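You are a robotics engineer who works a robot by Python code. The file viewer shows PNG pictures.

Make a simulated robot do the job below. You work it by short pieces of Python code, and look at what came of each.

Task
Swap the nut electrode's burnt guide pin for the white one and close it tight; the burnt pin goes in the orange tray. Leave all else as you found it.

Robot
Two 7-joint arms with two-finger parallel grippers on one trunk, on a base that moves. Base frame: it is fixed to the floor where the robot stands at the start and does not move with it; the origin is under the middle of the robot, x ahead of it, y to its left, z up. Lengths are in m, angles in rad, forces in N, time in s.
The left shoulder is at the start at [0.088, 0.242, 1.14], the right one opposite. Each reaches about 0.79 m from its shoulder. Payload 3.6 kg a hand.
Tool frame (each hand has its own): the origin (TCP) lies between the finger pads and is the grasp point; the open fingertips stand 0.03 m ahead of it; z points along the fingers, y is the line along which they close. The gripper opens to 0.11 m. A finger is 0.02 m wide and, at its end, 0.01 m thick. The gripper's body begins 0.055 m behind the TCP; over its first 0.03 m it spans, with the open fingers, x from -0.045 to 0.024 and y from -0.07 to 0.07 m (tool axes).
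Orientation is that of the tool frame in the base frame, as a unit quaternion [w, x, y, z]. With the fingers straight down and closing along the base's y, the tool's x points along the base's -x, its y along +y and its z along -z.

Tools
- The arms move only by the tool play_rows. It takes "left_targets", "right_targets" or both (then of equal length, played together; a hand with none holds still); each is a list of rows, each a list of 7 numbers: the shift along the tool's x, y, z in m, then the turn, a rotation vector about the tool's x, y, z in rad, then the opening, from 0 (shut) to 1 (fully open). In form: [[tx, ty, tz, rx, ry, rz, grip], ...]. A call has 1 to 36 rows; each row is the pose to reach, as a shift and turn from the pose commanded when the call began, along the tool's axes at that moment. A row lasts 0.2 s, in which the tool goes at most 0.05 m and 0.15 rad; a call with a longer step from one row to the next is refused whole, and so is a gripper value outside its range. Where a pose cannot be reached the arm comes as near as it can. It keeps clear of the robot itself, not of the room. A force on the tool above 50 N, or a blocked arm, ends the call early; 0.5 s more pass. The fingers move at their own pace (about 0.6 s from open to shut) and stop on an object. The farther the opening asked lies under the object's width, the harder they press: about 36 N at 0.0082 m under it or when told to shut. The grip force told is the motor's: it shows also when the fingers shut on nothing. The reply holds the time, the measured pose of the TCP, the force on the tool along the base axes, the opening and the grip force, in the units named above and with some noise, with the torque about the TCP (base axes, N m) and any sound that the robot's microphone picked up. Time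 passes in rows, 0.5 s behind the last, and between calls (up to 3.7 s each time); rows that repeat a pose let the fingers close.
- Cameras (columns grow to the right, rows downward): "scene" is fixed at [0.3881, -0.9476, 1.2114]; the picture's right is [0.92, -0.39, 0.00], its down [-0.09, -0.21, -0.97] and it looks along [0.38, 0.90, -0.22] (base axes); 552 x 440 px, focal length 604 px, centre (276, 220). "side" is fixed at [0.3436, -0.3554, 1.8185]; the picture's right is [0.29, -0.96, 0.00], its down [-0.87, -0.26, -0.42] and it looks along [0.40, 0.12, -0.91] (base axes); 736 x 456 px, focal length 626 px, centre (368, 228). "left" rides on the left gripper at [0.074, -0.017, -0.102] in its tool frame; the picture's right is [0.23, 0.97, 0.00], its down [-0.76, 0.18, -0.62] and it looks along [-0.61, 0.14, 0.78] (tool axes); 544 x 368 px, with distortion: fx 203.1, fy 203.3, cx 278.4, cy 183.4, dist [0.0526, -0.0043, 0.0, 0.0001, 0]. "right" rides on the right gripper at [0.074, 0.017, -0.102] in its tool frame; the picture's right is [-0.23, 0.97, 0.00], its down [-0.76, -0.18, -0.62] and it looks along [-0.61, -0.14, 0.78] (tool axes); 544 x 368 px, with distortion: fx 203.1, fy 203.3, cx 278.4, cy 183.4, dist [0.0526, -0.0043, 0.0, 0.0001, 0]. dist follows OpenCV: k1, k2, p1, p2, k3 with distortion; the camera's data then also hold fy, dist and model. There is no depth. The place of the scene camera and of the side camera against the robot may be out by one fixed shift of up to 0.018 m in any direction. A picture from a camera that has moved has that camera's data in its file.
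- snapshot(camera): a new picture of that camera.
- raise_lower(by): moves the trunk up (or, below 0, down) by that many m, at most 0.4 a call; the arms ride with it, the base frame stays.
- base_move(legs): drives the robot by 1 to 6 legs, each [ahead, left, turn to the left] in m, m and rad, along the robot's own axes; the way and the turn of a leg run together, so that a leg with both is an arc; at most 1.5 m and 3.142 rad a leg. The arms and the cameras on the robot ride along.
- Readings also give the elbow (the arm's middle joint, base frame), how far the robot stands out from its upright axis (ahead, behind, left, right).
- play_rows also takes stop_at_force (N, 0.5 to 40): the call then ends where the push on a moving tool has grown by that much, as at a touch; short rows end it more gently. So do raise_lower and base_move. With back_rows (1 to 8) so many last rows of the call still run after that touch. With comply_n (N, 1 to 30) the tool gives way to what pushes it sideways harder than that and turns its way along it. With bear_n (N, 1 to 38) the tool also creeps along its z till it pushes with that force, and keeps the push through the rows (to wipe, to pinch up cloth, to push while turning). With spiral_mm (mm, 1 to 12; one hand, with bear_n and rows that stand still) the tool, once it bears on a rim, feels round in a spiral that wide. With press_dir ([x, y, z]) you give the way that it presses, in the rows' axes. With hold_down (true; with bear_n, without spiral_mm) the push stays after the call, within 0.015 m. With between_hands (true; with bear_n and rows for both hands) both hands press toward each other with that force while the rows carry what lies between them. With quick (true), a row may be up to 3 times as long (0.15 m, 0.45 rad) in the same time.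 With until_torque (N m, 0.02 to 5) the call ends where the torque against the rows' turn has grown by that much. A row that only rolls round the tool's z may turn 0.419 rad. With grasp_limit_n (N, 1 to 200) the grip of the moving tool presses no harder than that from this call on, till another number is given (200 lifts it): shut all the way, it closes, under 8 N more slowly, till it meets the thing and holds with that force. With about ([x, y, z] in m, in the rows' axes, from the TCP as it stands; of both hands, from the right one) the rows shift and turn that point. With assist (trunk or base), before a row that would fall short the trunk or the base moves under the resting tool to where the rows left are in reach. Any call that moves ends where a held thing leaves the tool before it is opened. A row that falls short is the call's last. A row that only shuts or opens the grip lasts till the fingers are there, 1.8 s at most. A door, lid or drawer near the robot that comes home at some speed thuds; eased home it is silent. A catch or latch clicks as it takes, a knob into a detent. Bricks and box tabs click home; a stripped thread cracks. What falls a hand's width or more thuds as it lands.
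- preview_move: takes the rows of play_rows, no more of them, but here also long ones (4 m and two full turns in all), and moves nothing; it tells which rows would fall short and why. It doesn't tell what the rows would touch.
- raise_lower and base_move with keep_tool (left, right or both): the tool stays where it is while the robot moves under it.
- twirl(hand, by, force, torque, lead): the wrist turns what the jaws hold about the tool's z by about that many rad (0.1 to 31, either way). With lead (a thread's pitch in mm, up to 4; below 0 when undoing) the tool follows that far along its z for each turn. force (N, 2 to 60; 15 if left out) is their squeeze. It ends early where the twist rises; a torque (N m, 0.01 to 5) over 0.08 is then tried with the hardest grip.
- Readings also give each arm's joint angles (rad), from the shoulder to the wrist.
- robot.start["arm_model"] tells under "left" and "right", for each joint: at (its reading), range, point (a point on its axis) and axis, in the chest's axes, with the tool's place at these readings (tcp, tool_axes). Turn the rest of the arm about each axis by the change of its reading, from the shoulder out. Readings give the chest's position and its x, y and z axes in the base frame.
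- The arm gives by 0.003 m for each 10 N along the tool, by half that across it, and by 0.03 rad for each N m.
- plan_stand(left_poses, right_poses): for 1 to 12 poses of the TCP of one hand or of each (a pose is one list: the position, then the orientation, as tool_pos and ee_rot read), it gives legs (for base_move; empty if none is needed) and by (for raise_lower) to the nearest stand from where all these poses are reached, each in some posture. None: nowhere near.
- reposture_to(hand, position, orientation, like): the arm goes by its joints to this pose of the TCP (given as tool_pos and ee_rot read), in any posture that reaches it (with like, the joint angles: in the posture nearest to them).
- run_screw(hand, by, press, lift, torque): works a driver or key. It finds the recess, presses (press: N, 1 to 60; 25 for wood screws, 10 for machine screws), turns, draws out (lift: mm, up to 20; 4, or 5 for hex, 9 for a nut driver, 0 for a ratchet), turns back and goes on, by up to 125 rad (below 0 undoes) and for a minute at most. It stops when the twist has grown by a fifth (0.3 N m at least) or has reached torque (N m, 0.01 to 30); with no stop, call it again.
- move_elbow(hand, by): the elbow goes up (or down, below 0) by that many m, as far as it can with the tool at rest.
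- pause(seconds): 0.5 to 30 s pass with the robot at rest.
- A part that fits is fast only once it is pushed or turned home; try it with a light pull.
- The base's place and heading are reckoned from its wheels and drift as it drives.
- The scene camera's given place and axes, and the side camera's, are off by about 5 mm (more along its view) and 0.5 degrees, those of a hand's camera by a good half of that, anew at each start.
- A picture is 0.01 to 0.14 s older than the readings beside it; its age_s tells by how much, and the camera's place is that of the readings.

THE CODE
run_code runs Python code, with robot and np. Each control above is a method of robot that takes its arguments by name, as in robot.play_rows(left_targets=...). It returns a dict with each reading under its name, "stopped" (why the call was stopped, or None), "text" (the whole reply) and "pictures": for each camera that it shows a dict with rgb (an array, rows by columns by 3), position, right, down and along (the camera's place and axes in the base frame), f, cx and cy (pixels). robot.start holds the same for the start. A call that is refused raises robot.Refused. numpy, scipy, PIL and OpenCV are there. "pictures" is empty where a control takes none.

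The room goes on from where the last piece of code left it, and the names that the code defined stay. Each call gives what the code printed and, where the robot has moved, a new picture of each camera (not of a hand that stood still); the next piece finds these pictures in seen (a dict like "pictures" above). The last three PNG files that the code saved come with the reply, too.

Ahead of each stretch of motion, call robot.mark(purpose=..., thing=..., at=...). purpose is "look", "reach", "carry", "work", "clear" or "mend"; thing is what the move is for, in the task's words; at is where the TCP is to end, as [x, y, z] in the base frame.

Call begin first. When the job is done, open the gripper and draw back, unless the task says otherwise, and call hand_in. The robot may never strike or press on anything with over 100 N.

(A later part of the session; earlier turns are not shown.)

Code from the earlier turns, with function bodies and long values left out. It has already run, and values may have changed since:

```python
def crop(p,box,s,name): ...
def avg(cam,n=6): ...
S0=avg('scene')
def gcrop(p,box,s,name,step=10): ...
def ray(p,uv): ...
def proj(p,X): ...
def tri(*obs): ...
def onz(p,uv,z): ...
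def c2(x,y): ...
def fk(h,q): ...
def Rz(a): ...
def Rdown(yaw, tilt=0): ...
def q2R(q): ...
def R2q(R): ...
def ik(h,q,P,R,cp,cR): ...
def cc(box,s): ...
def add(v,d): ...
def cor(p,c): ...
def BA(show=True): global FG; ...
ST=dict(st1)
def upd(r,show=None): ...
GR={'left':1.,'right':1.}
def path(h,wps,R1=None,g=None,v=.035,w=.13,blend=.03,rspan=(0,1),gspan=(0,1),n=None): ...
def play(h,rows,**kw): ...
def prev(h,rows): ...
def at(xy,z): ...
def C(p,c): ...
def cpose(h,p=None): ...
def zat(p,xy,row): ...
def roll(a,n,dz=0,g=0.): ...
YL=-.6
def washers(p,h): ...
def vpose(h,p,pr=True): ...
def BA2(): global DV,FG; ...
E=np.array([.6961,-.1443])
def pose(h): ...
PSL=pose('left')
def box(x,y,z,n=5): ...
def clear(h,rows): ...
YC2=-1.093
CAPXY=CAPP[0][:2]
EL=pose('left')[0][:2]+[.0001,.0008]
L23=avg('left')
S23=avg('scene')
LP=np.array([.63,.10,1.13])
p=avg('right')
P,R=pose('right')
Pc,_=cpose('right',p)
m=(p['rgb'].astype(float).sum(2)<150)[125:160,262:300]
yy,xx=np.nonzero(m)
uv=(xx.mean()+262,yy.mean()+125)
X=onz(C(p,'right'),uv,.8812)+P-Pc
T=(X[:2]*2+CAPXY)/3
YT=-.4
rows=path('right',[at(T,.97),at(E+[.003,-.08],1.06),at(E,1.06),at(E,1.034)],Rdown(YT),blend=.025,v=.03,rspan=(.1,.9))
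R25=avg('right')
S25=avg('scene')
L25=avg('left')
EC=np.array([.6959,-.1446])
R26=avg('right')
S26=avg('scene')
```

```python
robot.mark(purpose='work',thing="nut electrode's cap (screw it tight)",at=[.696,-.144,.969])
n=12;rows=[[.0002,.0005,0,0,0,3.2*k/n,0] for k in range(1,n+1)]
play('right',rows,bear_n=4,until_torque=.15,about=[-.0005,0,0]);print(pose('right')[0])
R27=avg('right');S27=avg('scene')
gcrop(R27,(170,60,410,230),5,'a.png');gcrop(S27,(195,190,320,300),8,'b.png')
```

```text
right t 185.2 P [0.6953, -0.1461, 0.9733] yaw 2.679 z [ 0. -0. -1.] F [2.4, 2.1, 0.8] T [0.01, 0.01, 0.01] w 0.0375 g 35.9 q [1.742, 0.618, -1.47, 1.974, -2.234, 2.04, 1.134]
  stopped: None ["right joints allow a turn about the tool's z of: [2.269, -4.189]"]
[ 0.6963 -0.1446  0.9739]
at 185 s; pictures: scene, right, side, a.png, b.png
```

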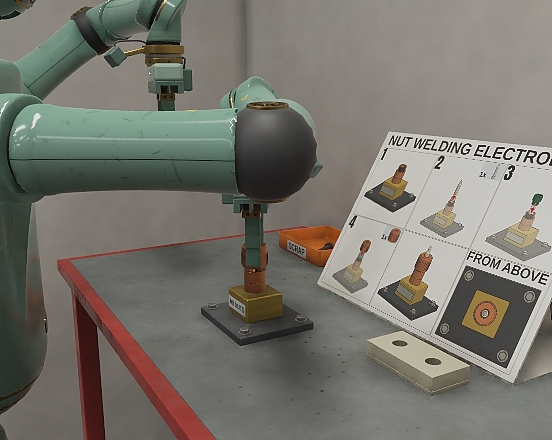

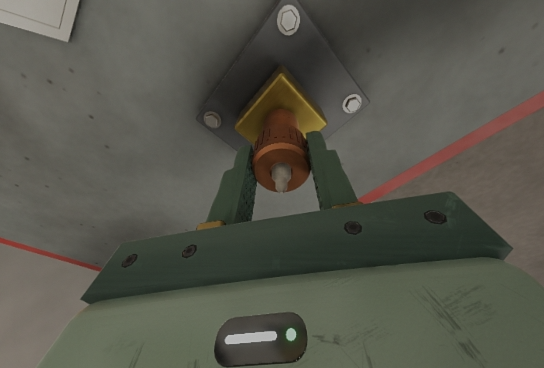

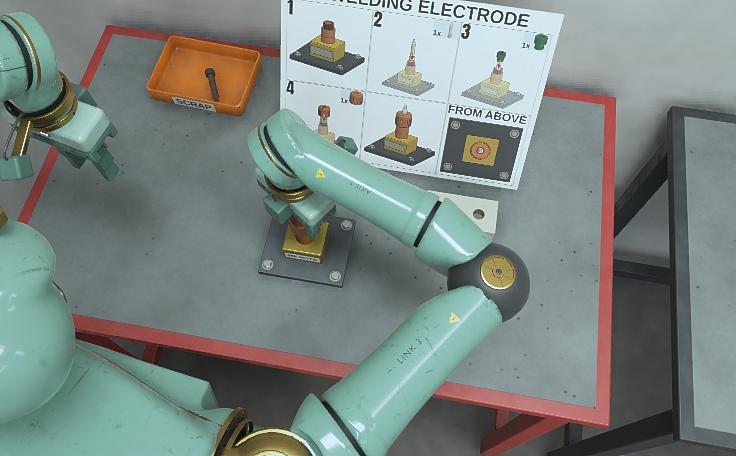

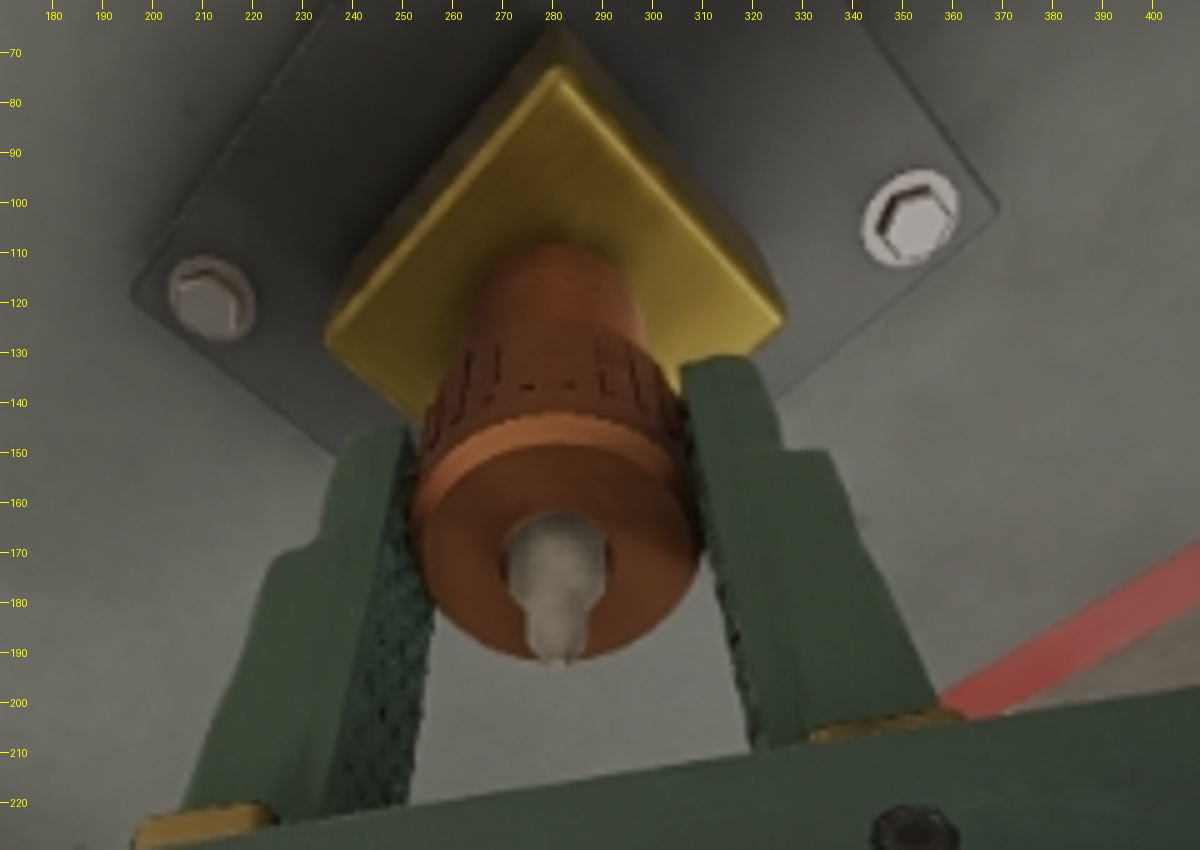

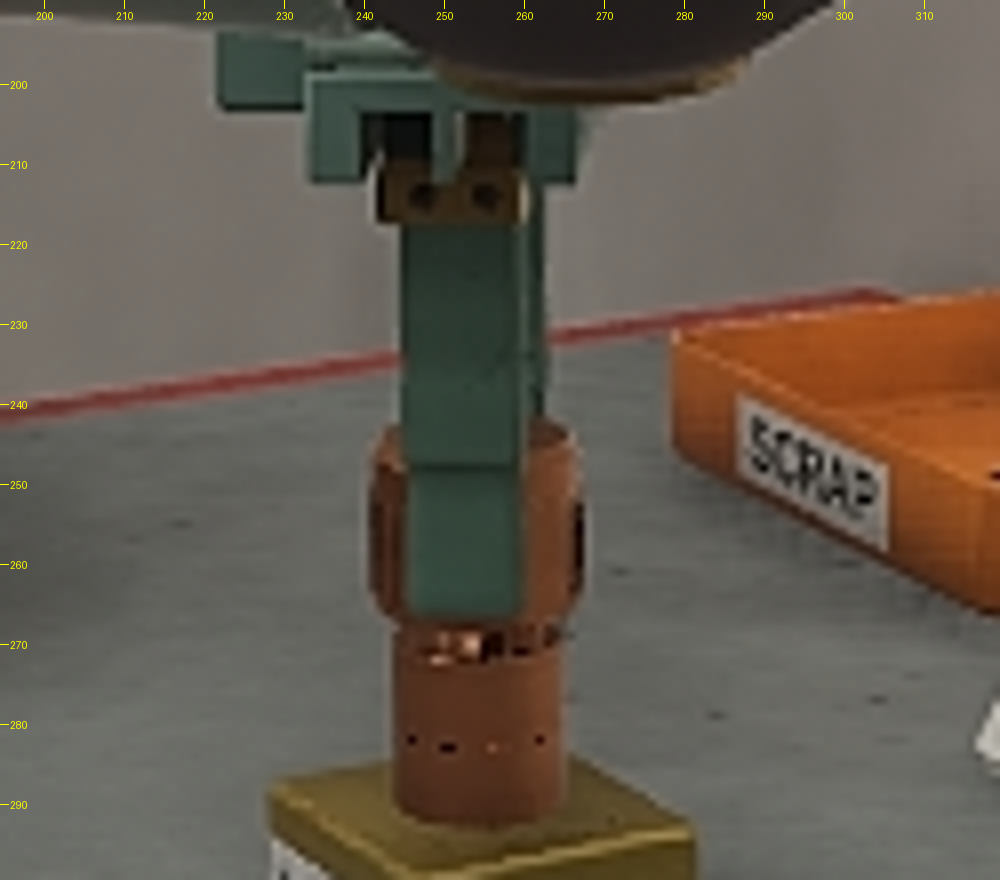

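```python
r=upd(robot.twirl(hand='right',by=31,lead=1.5,force=20,torque=.35),'right');print(pose('right'))
R28=avg('right');S28=avg('scene');L28=avg('left')
gcrop(R28,(170,60,410,230),5,'a.png');gcrop(S28,(195,190,320,300),8,'b.png')
```

```text
right t 229.2 P [0.6959, -0.147, 0.9715] yaw 2.845 z [ 0.01  -0.003 -1.   ] F [0.6, 0.8, -1.1] T [0.01, 0.02, 0.01] w 0.0577 g 0.0 q [1.848, 0.623, -1.602, 1.981, -2.117, 1.895, 1.047]
  stopped: the twist at the wrist rose to the torque asked for ['fingers rolled: 16.546', 'strokes: 8', 'stopped: the twist at the wrist rose to the torque asked for']
(array([ 0.6957, -0.1457,  0.9712]), array([[ 0.9563, -0.2923,  0.0097],
       [-0.2923, -0.9563, -0.0045],
       [ 0.0106,  0.0015, -0.9999]]))
at 229 s; pictures: scene, right, side, a.png, b.png
```

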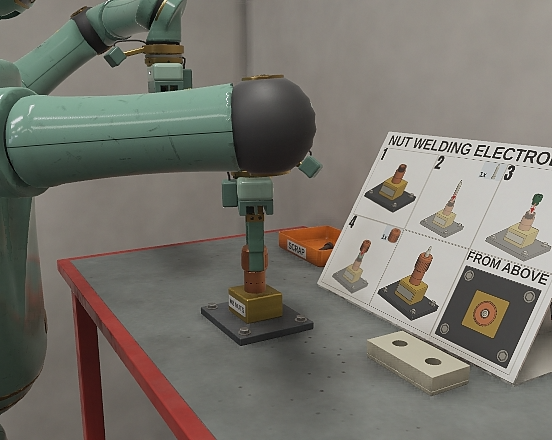

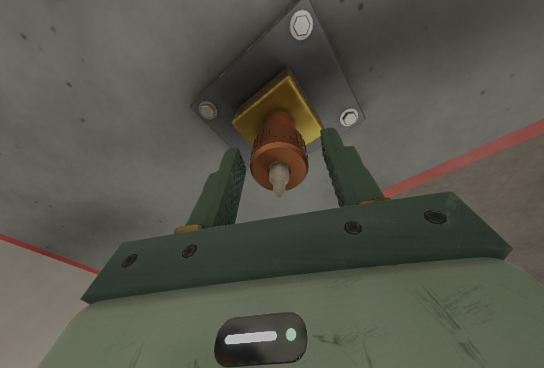

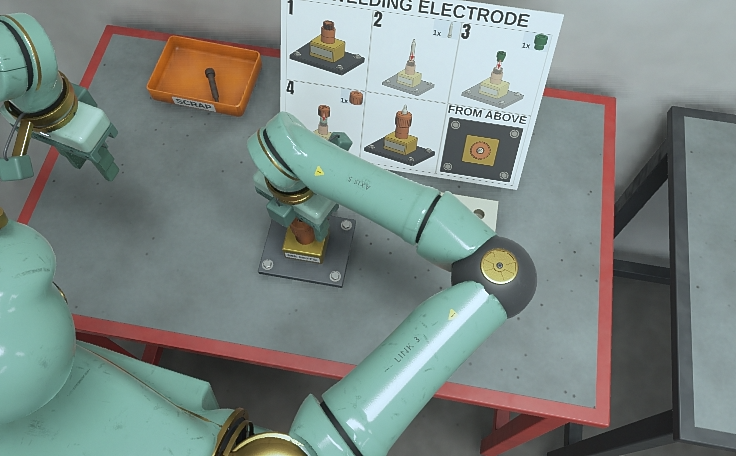

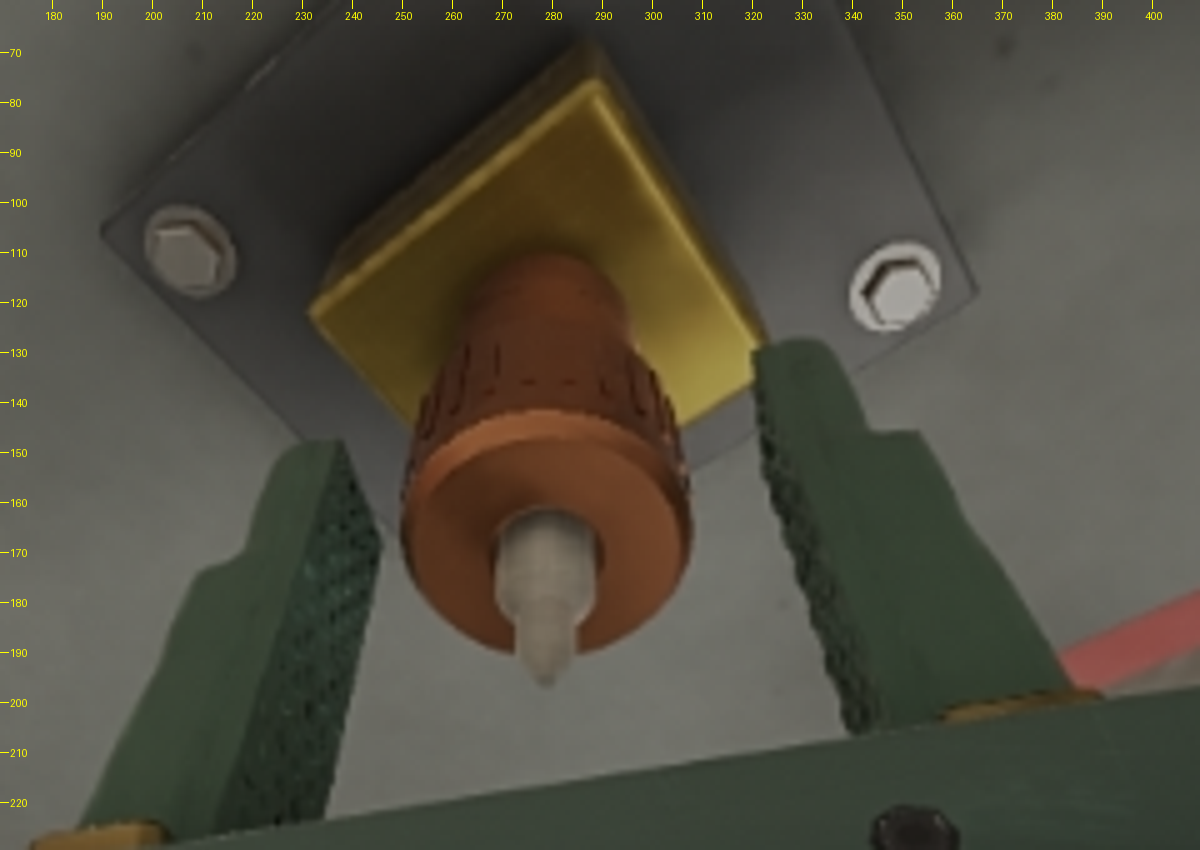

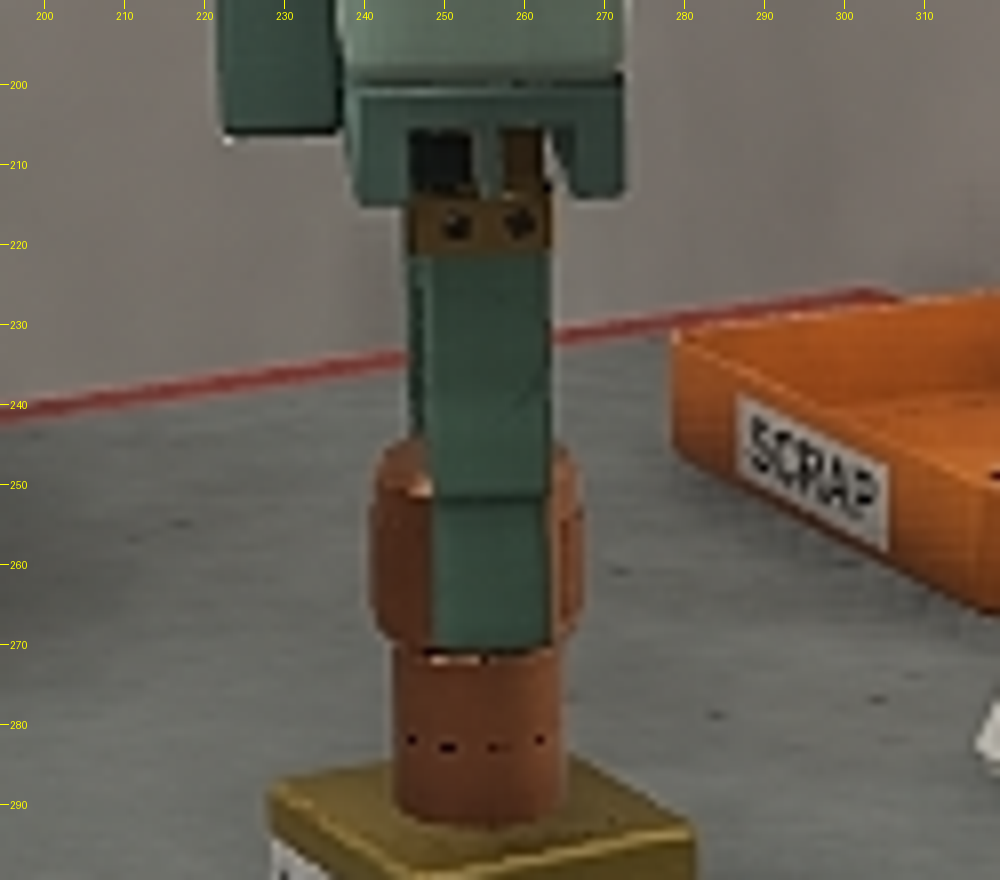

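```python
robot.mark(purpose='work',thing="nut electrode's cap (check that it holds)",at=[.696,-.144,.971])
GR['right']=.0577/.11
rows=path('right',[at([.6960,-.1446],.9705)],Rdown(2.845),g=.046/.11,n=2)
rows+=[rows[-1][:6]+[0.]]
play('right',rows)
play('right',roll(.014,2,dz=-.002))
```

```text
right t 230.6 P [0.6961, -0.1447, 0.9694] yaw 2.846 z [ 0.     0.002 -1.   ] F [2.3, -1.8, -0.8] T [-0.27, 0.18, 0.3] w 0.0364 g 36.5 q [1.845, 0.62, -1.602, 1.974, -2.11, 1.895, 1.038]
  stopped: None ["right joints allow a turn about the tool's z of: [2.443, -4.189]"]
right t 231.2 P [0.6961, -0.1446, 0.9694] yaw 2.845 z [ 0.     0.002 -1.   ] F [1.3, -3.6, -1.1] T [-0.37, 0.16, 0.51] w 0.0364 g 36.1 q [1.845, 0.618, -1.602, 1.972, -2.11, 1.897, 1.042]
  stopped: None ["right joints allow a turn about the tool's z of: [2.443, -4.189]"]
at 231 s; pictures: scene, right, side
```

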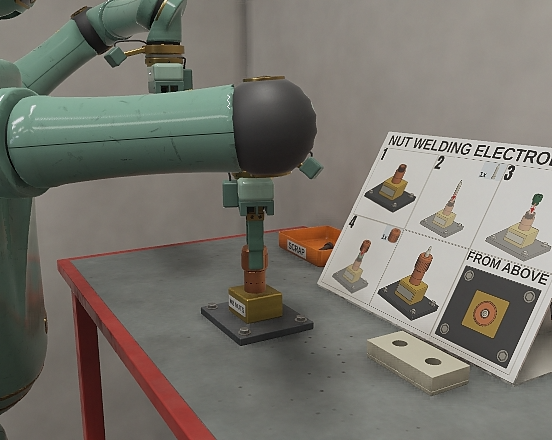

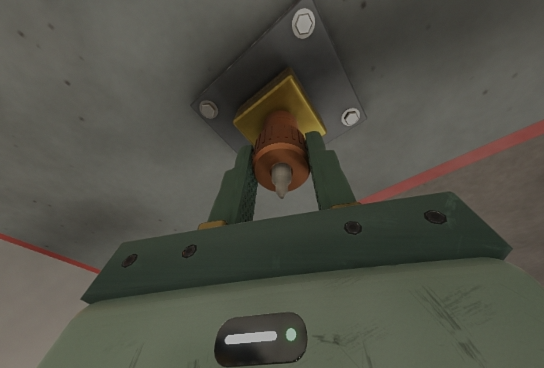

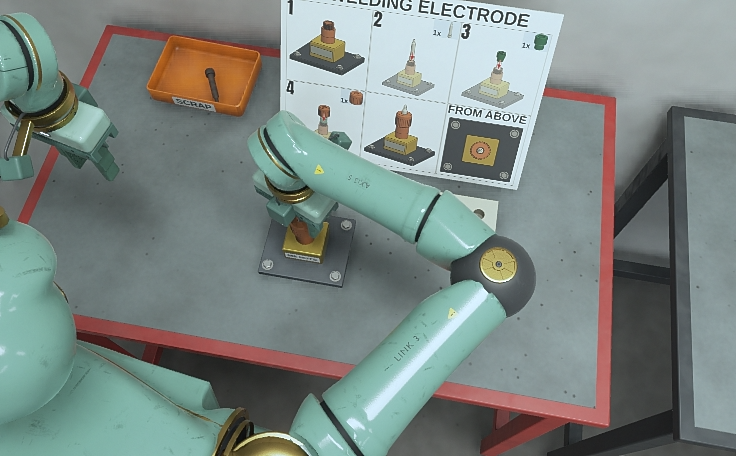

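```python
robot.mark(purpose='clear',thing="nut electrode",at=[.64,-.31,1.13])
play('right',[[0,0,0,0,0,0,.06/.11]])
rows=path('right',[at(E,1.08),[.64,-.31,1.13]],Rdown(2.845),g=1.,blend=.035,v=.03)
prev('right',rows);play('right',rows)
S30=avg('scene');D30=avg('side');L30=avg('left')
im=np.hstack([S0['rgb'][220:300,225:285],S30['rgb'][220:300,225:285]]);crop(im,(0,0,120,80),10,'a.png')
gcrop(L30,(0,20,220,180),5,'b.png')
print(S0['rgb'][245:275,250:254,0].mean(1).round());print(S30['rgb'][245:275,250:254,0].mean(1).round())
```

```text
right t 232.0 P [0.6973, -0.1447, 0.9715] yaw 2.828 z [ 0. -0. -1.] F [0.5, -0.3, -0.6] T [-0.02, 0.02, 0.0] w 0.0605 g 0.0 q [1.847, 0.616, -1.599, 1.97, -2.108, 1.902, 1.054]
  stopped: None ["right joints allow a turn about the tool's z of: [2.443, -4.189]"]
every row is in reach
right t 234.7 P [0.6386, -0.3117, 1.1309] yaw 2.844 z [ 0.007  0.005 -1.   ] F [-0.1, 0.5, -0.3] T [0.0, 0.01, 0.02] w 0.1089 g 0.1 q [2.339, 1.122, -1.618, 2.077, -1.981, 2.339, 0.445]
  stopped: None ["right joints allow a turn about the tool's z of: [2.793, -3.491]"]
[ 73.  74.  72. 110. 130. 220. 227.  83. 101. 102. 102. 102. 102. 102.
 102. 102. 102. 102. 102. 101. 101. 101. 100. 100. 100. 103.  77. 135.
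  92.  97.]
[159. 154. 156. 116. 139. 203. 214.  78.  93.  93.  92.  92.  93.  92.
  92.  93.  92.  92.  92.  92.  92.  92.  92.  91.  91.  94.  76. 122.
  81.  84.]
at 235 s; pictures: scene, right, side, a.png, b.png
```

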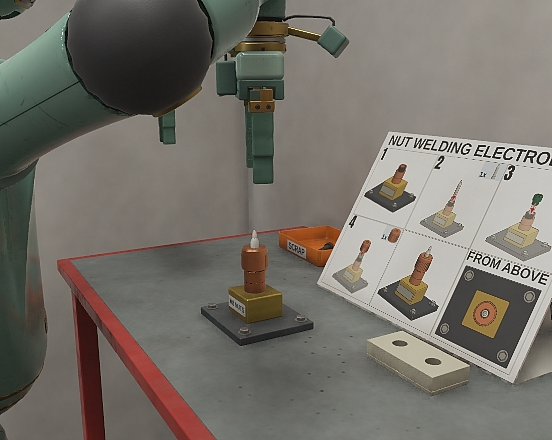

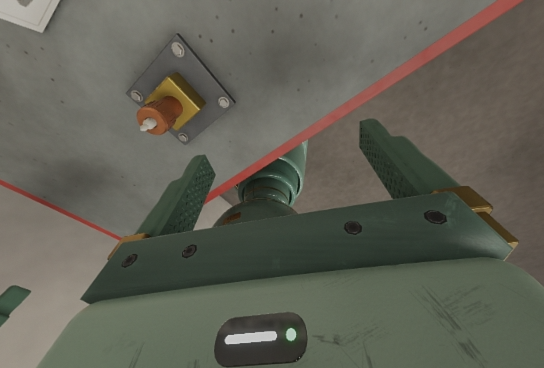

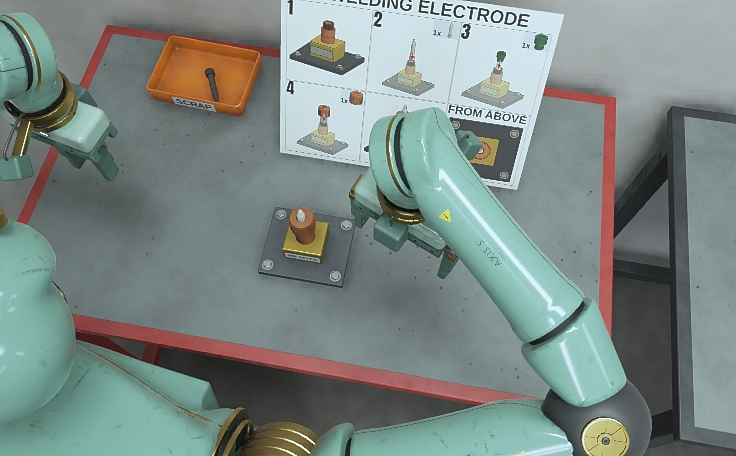

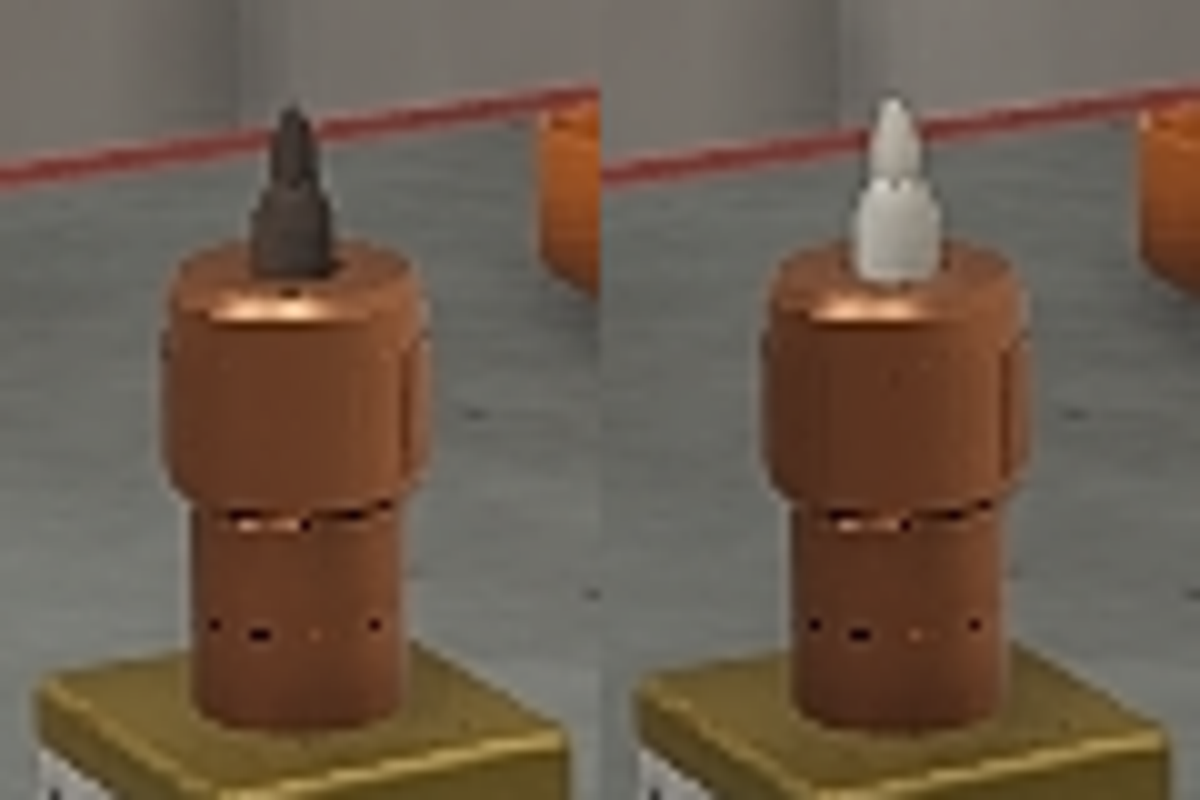

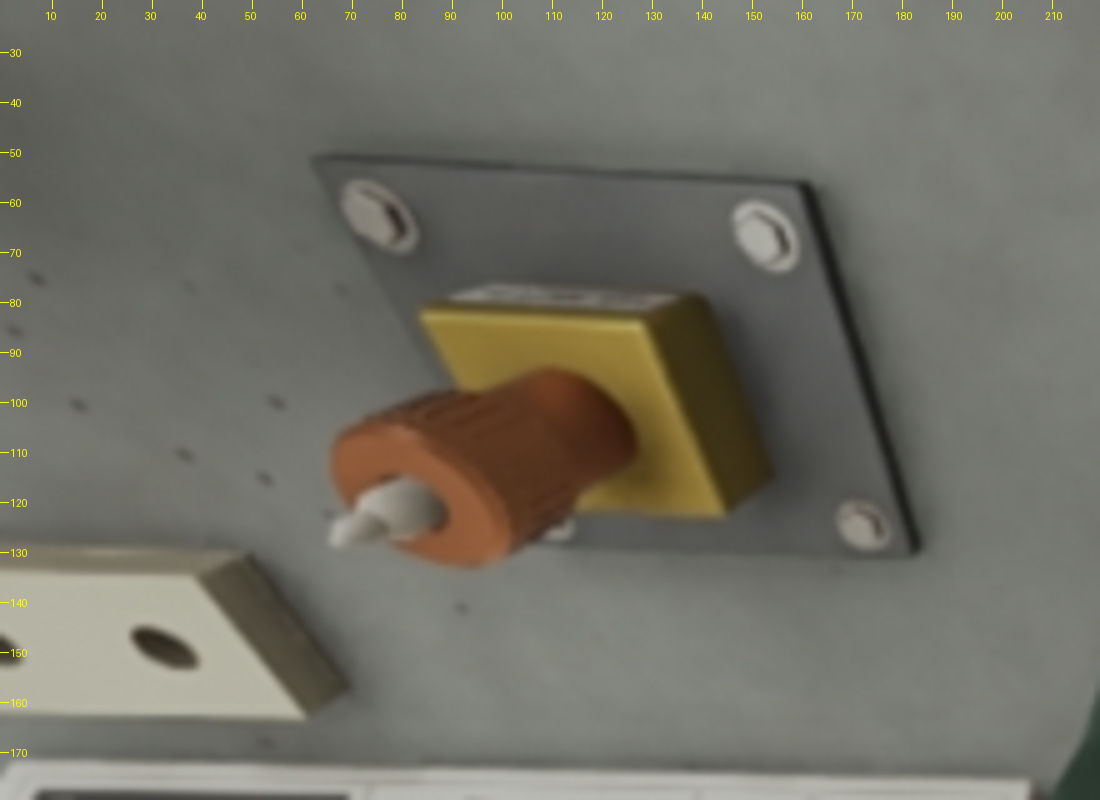

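Request:
hand_in()

```text
Handed in.
```

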